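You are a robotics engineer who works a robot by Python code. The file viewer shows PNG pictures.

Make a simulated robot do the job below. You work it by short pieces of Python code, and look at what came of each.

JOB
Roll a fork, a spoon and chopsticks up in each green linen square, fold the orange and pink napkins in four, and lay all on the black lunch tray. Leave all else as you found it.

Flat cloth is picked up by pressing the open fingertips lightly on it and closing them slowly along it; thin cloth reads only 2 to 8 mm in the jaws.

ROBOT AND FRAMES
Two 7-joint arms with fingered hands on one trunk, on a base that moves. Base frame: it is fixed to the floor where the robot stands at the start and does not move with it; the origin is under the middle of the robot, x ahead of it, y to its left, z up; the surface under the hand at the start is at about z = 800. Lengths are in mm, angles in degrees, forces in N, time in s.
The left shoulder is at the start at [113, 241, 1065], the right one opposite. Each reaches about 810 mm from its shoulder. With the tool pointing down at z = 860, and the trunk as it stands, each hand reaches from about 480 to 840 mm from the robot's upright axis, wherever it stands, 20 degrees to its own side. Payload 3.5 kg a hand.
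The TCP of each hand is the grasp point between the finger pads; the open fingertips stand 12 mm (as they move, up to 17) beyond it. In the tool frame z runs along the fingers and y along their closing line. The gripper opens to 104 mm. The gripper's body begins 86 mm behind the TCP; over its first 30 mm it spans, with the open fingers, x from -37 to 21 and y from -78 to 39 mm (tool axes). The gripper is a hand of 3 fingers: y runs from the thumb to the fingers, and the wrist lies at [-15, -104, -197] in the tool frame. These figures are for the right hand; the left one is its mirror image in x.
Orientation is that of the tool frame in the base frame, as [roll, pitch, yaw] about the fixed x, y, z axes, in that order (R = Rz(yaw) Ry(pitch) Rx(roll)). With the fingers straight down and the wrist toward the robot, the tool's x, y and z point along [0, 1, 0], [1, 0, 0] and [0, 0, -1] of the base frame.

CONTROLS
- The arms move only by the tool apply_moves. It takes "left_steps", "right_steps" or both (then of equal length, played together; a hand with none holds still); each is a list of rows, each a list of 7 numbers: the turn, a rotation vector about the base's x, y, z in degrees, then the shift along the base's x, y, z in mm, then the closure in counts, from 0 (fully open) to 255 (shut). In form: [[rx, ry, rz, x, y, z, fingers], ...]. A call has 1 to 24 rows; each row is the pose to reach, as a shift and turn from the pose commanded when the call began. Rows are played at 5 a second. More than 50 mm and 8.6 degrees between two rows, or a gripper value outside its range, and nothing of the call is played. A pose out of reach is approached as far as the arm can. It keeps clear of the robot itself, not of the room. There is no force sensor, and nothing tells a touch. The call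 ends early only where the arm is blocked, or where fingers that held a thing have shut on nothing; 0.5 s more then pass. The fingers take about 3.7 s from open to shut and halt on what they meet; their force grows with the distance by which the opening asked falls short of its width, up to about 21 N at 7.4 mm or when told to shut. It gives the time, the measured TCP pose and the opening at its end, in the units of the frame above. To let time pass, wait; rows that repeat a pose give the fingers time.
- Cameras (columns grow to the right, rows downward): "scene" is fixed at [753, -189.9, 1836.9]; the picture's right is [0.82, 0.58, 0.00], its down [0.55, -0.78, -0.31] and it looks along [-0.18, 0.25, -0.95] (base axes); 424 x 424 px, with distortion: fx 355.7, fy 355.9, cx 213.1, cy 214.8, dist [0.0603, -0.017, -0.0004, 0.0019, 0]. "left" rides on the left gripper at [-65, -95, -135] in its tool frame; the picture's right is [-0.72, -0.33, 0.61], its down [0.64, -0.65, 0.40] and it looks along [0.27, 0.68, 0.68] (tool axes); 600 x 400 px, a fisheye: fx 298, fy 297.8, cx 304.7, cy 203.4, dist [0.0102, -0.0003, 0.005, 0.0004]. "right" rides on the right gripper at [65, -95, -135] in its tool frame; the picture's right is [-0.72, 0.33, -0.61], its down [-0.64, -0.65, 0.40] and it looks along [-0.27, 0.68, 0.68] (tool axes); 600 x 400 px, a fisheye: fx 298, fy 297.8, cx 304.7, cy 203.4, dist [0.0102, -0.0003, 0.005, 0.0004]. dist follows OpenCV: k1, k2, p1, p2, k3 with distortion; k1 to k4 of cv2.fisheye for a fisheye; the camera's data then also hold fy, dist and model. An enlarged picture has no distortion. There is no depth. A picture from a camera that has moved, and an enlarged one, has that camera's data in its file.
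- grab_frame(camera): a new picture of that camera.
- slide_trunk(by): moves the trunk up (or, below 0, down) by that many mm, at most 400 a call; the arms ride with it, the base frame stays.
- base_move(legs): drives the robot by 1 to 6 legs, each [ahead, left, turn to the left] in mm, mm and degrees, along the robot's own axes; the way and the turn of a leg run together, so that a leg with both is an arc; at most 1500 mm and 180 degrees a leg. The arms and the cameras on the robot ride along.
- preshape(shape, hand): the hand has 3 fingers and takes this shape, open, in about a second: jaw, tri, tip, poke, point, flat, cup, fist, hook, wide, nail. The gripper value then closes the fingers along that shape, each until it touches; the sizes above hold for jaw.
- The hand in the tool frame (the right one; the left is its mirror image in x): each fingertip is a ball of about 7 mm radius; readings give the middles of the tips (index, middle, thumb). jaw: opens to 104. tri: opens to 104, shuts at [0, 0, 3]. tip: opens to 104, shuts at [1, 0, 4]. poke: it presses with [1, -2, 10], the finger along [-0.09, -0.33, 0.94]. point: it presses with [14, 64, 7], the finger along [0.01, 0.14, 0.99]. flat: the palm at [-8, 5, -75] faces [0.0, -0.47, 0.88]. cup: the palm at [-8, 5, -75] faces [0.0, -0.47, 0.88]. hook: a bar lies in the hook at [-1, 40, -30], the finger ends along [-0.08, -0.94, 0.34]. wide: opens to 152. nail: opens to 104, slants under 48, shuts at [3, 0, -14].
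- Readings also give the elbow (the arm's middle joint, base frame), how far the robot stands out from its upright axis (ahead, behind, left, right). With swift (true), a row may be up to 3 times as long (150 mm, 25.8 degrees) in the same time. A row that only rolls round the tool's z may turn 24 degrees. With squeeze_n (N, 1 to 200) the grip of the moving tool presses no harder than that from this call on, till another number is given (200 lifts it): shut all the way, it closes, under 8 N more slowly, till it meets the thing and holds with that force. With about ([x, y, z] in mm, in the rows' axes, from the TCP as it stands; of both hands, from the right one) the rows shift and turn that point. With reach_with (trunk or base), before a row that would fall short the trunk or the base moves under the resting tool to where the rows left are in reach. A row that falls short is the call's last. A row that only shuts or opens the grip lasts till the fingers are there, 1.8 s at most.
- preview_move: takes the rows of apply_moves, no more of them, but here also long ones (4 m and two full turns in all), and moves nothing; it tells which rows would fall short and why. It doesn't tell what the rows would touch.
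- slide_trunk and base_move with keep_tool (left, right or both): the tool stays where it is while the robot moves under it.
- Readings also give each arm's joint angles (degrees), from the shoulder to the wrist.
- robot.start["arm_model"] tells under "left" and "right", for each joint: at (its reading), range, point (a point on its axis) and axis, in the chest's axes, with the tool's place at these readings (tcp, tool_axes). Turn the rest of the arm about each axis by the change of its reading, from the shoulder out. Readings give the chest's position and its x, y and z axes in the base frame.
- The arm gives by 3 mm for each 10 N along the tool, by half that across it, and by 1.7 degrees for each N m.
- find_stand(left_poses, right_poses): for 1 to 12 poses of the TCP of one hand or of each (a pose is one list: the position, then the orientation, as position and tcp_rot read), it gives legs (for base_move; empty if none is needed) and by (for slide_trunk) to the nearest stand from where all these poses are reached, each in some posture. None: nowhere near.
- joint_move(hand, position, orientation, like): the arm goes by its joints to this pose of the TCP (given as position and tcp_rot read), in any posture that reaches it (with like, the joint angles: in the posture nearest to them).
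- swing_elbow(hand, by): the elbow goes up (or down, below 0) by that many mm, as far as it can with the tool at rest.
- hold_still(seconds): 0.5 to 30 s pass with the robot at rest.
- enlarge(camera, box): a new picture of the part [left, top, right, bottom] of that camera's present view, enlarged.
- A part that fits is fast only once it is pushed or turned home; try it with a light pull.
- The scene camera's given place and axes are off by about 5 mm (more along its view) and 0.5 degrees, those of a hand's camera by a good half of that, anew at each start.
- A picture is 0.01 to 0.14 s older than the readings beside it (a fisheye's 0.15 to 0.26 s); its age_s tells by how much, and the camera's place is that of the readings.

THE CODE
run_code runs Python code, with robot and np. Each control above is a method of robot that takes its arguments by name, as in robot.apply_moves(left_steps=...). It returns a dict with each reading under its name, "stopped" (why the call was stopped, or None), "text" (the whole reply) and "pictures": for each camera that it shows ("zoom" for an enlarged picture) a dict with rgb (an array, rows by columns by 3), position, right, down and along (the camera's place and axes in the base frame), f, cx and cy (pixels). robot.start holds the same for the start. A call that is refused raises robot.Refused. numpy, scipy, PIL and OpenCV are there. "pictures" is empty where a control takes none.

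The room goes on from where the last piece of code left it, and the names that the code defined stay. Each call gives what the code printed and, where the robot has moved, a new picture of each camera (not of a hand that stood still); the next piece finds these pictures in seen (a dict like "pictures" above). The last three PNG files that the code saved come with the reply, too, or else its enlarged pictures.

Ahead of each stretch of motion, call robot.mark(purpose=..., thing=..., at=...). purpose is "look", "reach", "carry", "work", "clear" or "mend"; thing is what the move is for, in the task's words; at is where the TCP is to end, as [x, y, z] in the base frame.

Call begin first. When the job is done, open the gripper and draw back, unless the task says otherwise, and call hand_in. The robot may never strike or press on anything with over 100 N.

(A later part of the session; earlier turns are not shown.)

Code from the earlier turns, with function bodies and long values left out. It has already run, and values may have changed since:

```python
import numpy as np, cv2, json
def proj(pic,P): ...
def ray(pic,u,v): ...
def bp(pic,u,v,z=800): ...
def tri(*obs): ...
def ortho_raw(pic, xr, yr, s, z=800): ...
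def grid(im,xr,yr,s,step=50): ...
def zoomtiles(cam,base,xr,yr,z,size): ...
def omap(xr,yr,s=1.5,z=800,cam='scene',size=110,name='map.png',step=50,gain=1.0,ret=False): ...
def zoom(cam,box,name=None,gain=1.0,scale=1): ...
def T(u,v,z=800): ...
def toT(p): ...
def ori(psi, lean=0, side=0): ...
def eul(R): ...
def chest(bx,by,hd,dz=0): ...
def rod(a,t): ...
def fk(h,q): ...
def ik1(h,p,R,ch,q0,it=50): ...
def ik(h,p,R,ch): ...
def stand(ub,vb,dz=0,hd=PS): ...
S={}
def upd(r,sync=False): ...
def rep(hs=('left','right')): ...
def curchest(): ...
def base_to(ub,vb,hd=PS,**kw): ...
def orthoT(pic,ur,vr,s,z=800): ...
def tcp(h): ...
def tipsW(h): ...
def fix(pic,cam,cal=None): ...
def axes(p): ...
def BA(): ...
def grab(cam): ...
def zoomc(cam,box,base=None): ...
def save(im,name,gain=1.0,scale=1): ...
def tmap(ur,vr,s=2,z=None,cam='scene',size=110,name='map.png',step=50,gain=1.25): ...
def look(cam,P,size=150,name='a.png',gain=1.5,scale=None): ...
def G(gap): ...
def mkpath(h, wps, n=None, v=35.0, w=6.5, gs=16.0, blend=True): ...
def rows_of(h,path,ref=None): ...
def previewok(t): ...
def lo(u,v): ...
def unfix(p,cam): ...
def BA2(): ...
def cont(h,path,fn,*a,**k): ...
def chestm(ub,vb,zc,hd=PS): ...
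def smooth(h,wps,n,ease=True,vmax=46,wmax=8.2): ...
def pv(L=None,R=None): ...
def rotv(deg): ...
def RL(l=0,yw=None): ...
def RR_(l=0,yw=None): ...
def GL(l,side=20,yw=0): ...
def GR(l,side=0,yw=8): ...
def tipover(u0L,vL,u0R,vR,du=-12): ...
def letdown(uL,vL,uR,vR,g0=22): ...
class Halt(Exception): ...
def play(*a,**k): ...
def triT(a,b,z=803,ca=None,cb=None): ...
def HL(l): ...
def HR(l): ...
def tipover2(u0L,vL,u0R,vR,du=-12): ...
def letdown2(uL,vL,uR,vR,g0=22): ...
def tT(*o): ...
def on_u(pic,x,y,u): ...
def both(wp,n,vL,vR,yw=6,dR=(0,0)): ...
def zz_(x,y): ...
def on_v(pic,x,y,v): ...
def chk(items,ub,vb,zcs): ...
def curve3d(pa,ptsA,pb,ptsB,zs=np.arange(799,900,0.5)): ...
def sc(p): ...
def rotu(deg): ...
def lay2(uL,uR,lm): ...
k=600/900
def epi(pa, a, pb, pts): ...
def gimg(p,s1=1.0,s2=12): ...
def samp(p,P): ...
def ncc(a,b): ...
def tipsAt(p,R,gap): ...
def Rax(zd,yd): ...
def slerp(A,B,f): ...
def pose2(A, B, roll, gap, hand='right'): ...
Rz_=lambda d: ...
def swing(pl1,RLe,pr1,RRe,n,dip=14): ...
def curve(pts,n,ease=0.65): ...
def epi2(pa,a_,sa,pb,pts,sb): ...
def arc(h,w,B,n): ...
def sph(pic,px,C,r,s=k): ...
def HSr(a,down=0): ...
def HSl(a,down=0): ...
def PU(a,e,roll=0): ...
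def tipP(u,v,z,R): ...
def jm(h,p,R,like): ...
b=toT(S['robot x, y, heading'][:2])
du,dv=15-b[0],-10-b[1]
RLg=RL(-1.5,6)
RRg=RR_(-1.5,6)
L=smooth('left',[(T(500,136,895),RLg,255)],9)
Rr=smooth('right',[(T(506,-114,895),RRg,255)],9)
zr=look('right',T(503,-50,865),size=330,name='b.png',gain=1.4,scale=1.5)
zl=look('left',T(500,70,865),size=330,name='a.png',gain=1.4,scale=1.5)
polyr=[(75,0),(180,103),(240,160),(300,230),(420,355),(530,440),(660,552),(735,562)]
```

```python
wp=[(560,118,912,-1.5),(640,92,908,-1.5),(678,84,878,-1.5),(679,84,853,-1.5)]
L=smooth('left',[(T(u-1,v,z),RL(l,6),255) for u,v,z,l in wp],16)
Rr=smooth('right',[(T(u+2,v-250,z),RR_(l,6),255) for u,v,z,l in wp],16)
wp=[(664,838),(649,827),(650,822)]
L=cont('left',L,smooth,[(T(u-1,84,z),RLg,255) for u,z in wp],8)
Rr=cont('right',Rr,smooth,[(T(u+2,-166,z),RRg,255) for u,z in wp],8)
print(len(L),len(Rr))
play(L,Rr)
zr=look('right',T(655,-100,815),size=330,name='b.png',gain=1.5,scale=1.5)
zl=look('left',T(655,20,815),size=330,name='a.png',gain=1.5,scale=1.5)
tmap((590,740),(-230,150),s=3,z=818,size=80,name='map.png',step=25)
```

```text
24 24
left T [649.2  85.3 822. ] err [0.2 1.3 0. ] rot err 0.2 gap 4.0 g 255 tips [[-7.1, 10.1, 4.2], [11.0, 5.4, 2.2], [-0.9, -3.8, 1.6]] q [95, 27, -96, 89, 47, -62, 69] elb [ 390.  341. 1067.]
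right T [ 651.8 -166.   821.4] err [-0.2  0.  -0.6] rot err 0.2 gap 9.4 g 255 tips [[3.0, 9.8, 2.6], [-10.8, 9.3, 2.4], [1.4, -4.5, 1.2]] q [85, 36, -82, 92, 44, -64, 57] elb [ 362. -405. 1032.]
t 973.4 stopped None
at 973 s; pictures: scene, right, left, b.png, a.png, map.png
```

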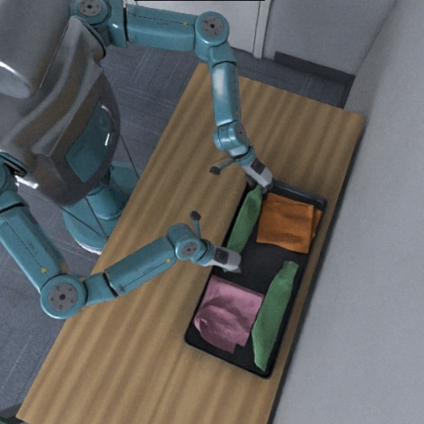

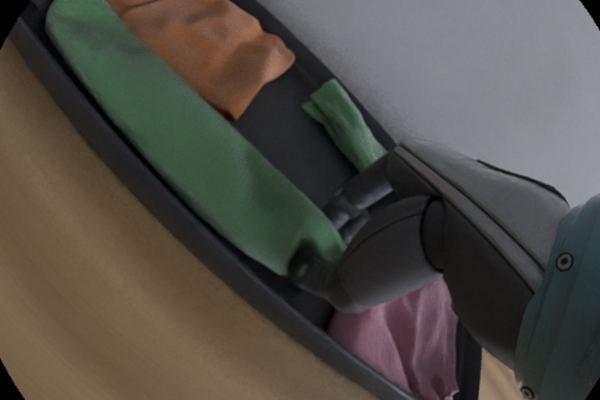

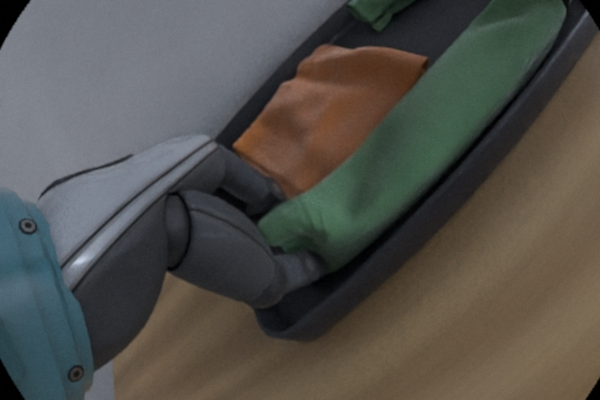

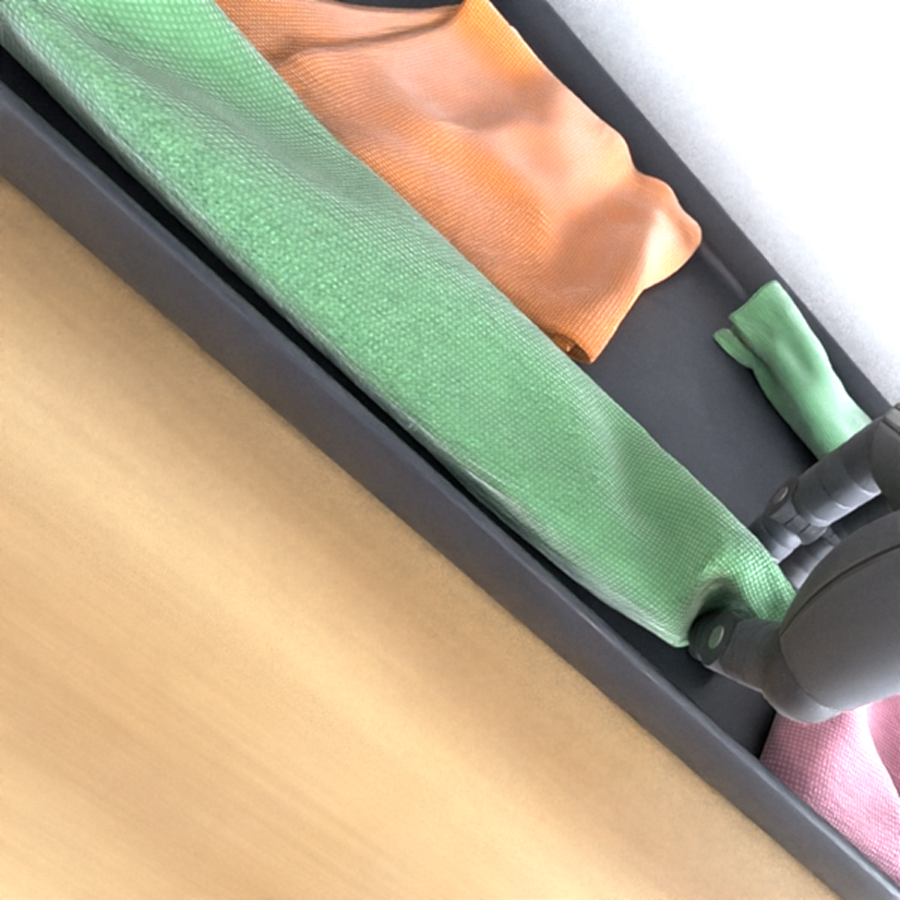

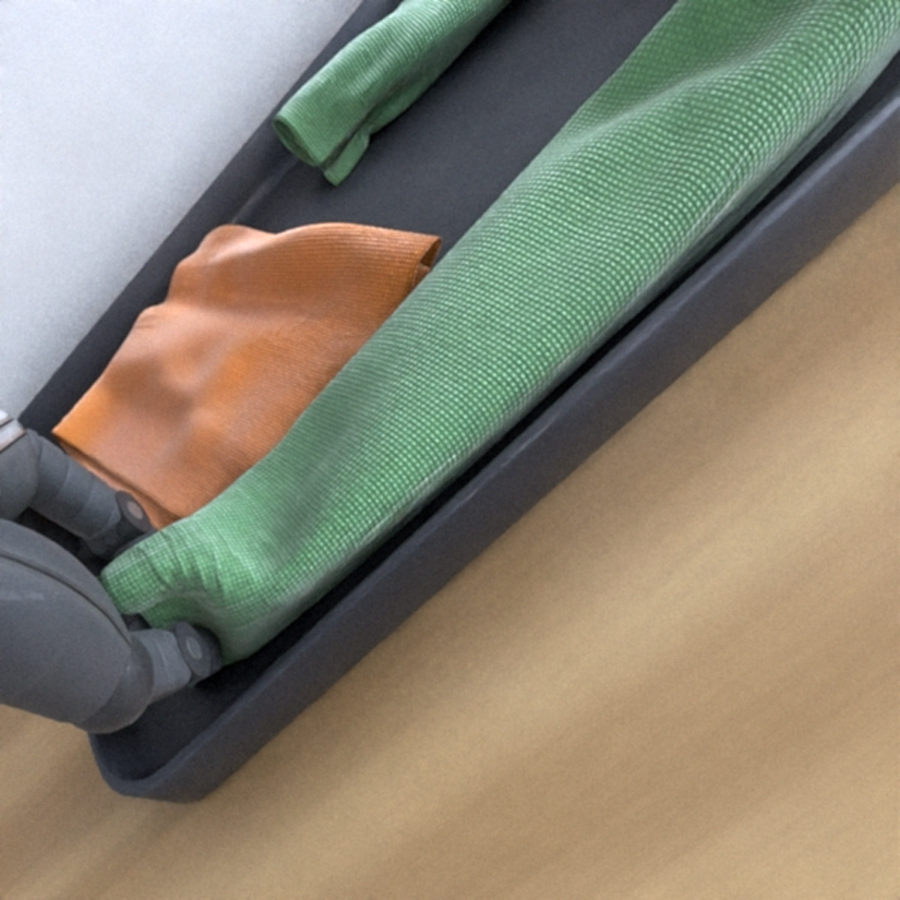

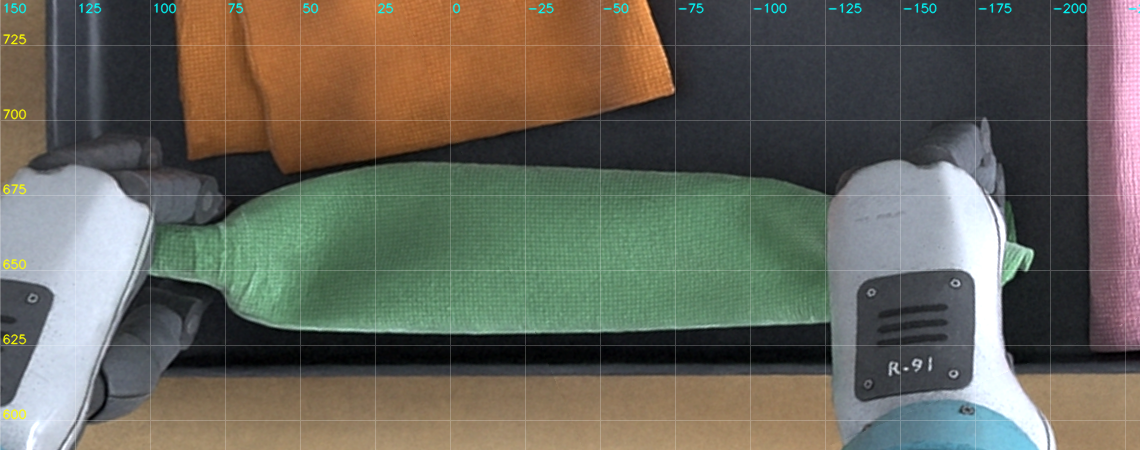

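```python
robot.mark(purpose='clear',thing='first green roll',at=[float(x) for x in T(530,190,940)])
L=mkpath('left',[(T(652,85,826),None,G(22),4),(T(654,88,842),None,G(40),3),(T(654,93,870),None,G(50),2)])
Rr=mkpath('right',[(T(655,-166,826),None,G(24),4),(T(657,-169,842),None,G(42),3),(T(657,-174,870),None,G(52),2)])
L=cont('left',L,smooth,[(T(625,120,915),RL(-1.5,10),G(70)),(T(525,200,940),RL(0,14),G(85))],10)
Rr=cont('right',Rr,smooth,[(T(625,-190,915),RR_(-1.5,10),G(70)),(T(525,-225,940),RR_(0,14),G(85))],10)
play(L,Rr)
tmap((585,895),(-440,160),s=2.2,z=815,size=80,name='map.png',step=50,gain=1.35)
zr=look('right',T(730,-250,815),size=280,name='b.png',gain=1.5,scale=1.5)
zl=look('left',T(730,0,815),size=280,name='a.png',gain=1.5,scale=1.5)
```

```text
left T [525.  200.8 939.6] err [ 0.   0.8 -0.4] rot err 0.4 gap 84.2 g 47 tips [[-6.5, 49.4, 4.1], [10.7, 49.6, 5.1], [0.7, -49.5, 3.4]] q [108, 61, -90, 126, 65, -70, 56] elb [ 282.  479. 1124.]
right T [ 524.6 -225.4  939.9] err [-0.4 -0.4 -0.1] rot err 0.3 gap 86.0 g 47 tips [[6.8, 50.6, 4.2], [-12.6, 49.3, 3.4], [0.0, -51.2, 2.9]] q [94, 61, -74, 126, 63, -76, 52] elb [ 284. -501. 1091.]
t 977.9 stopped None
at 978 s; pictures: scene, right, left, map.png, b.png, a.png
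```

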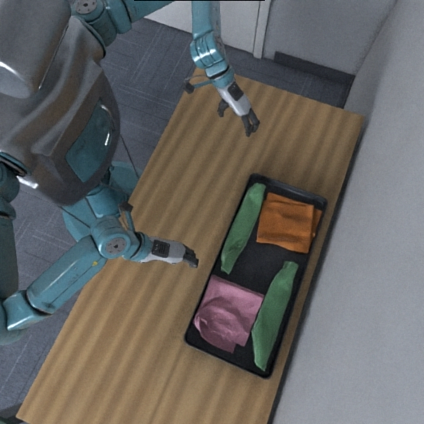

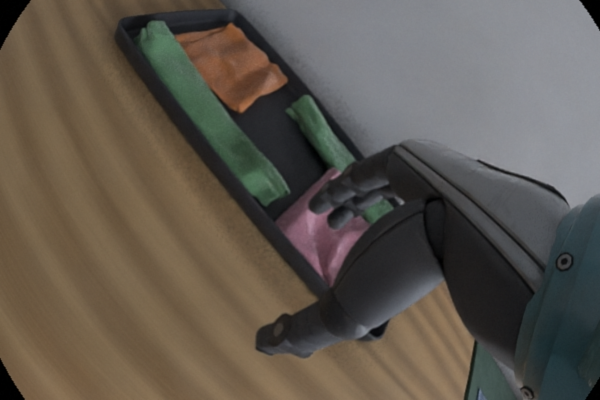

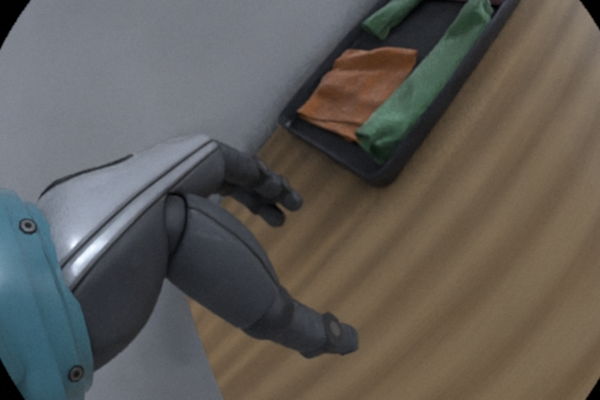

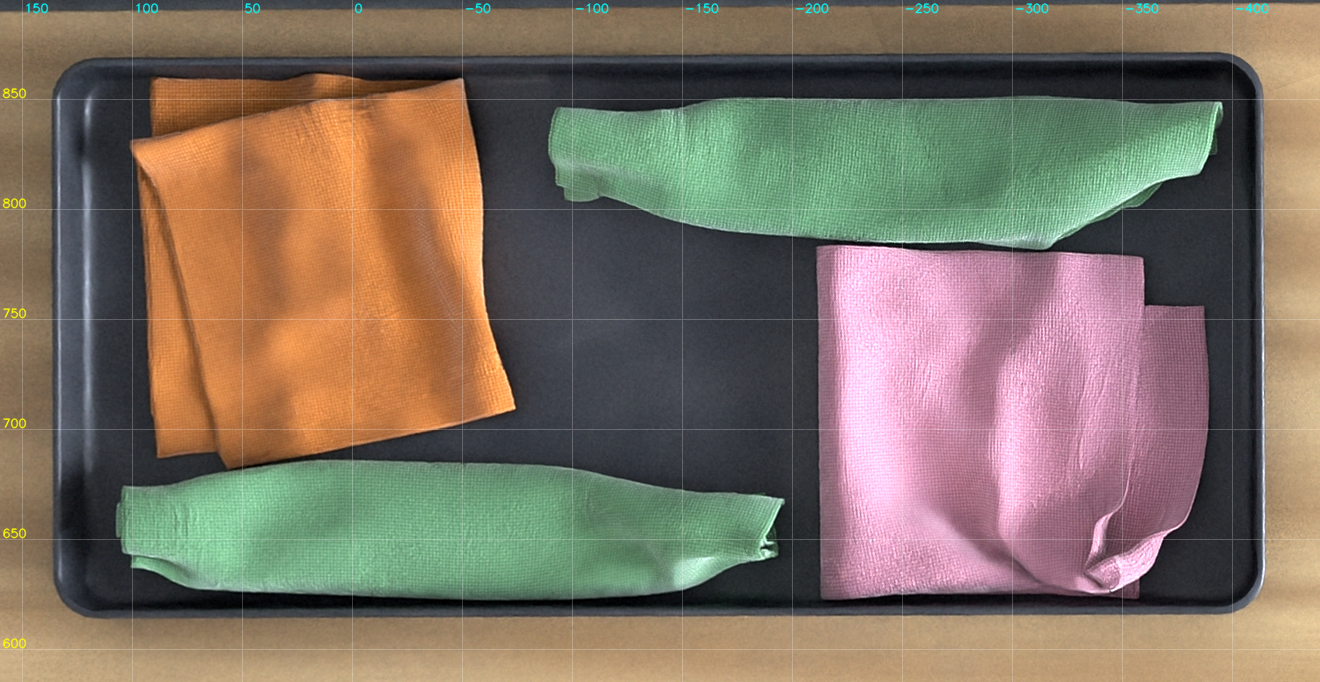

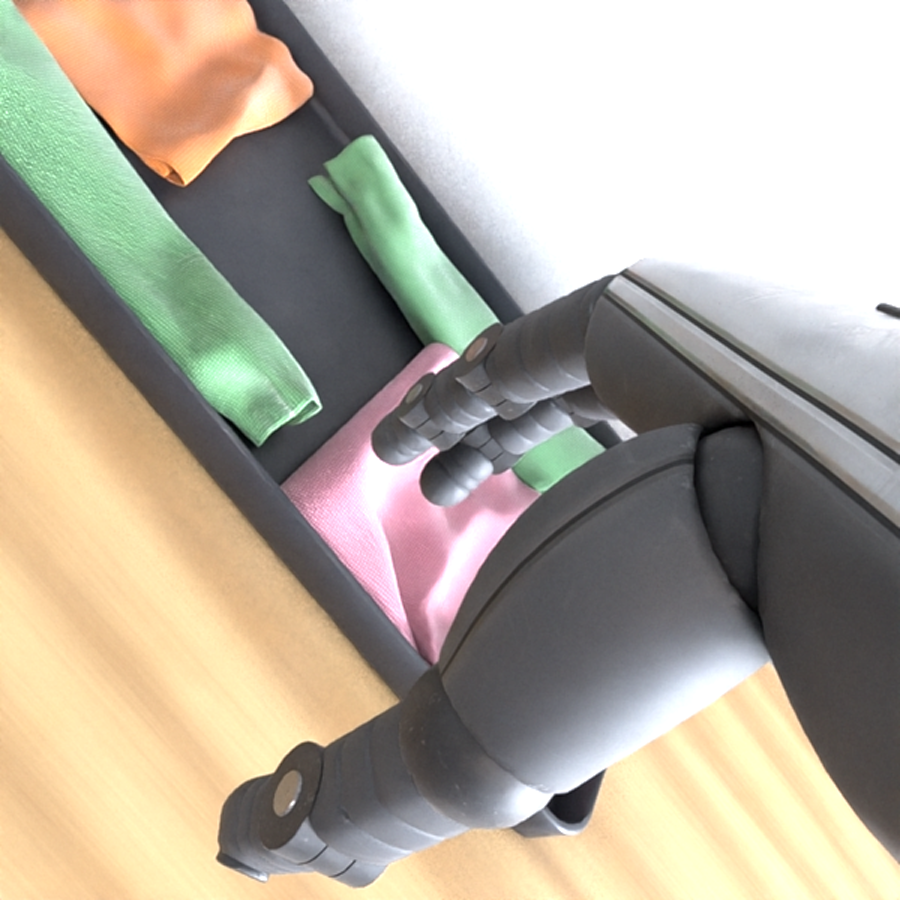

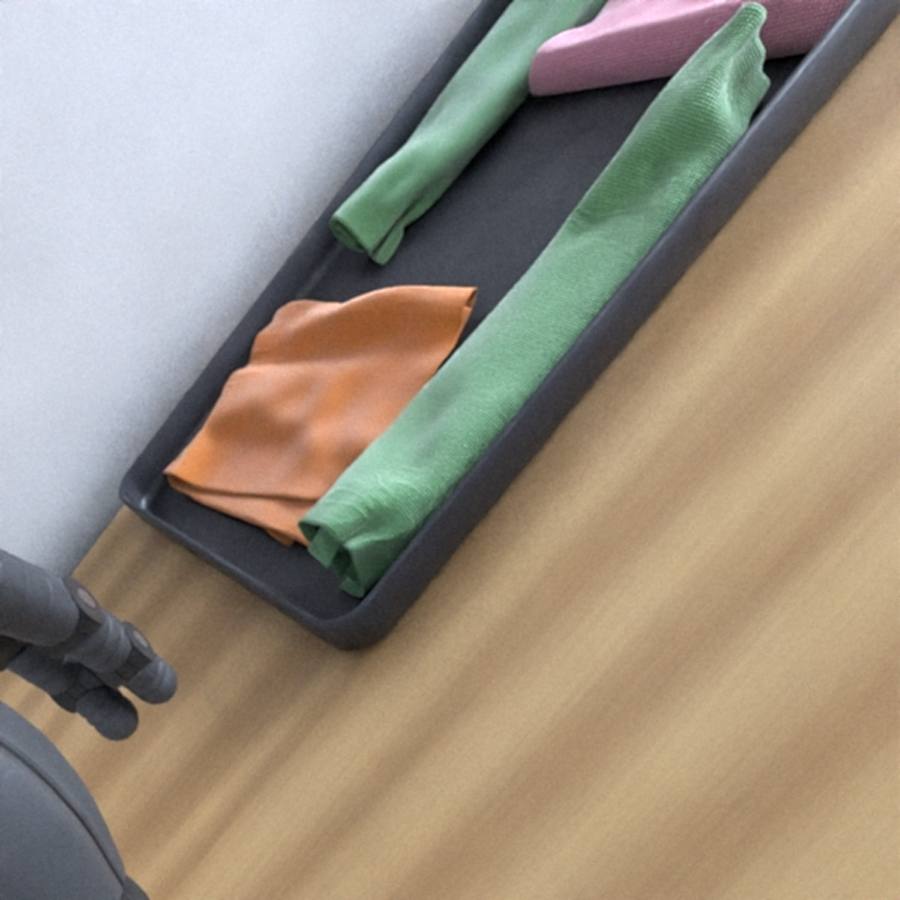

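```python
s0=robot.start['pictures']['scene']['rgb']; s1=grab('scene')['rgb']
save(np.hstack([s0,s1]),'a.png',1.2,2)
z=look('scene',T(700,-300,815),size=80,name='b.png',gain=1.4)
z2=look('left',T(690,-290,815),size=90,name='c.png',gain=1.6,scale=1.5)
```

```text
at 978 s; pictures: a.png, b.png, c.png
```

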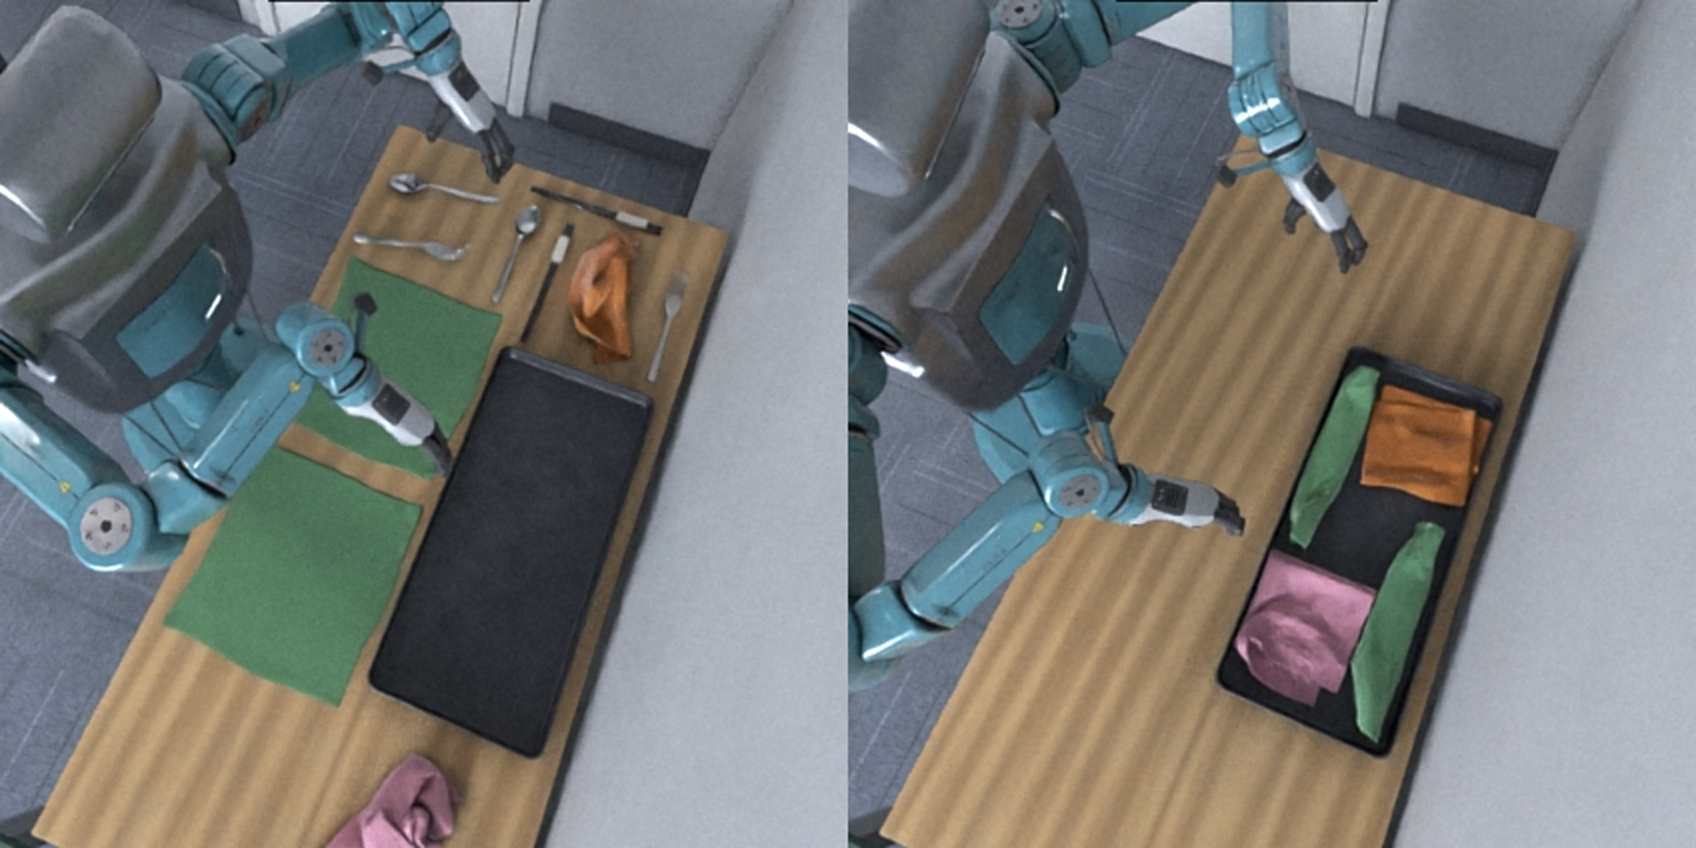

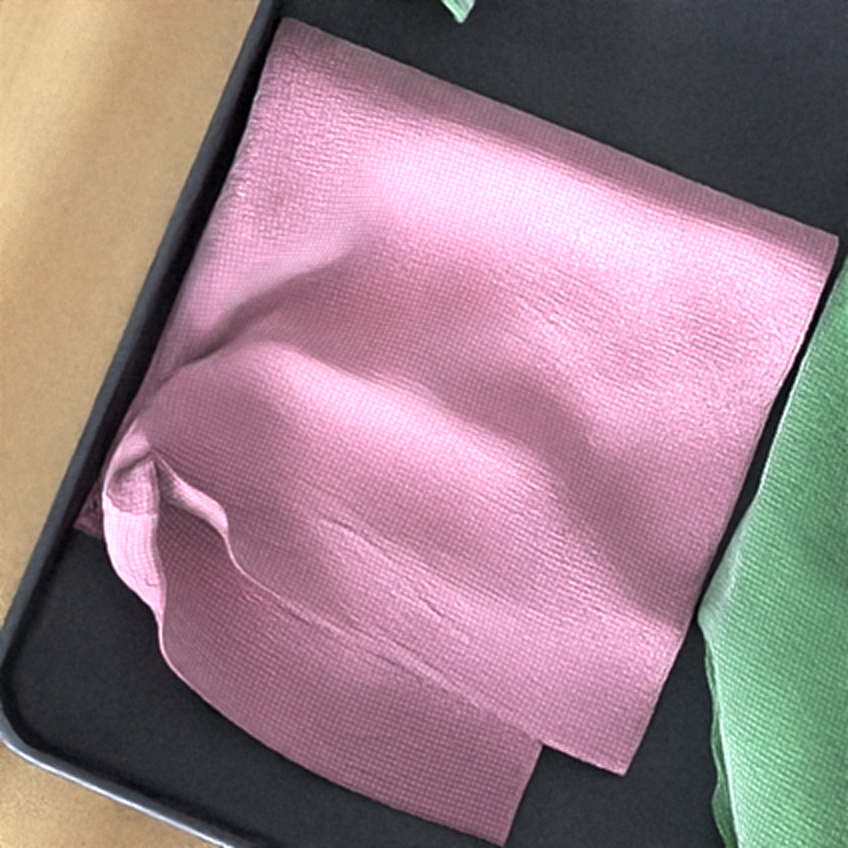

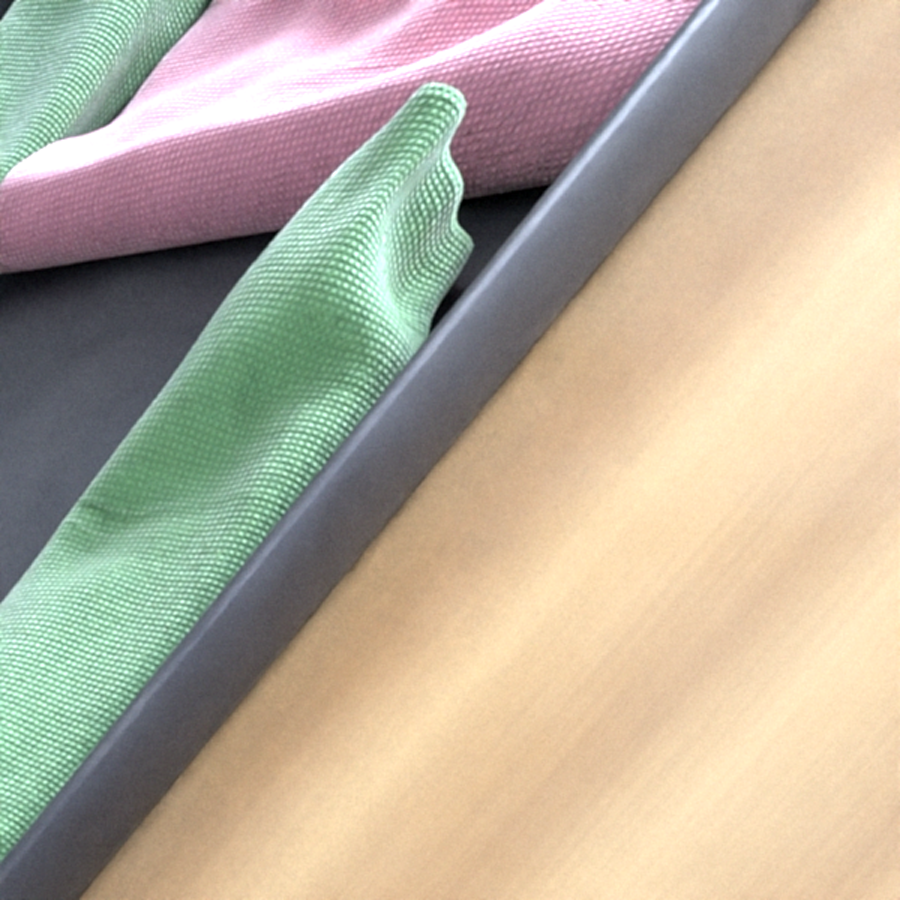

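Request:
hand_in()

```text
Handed in.
```

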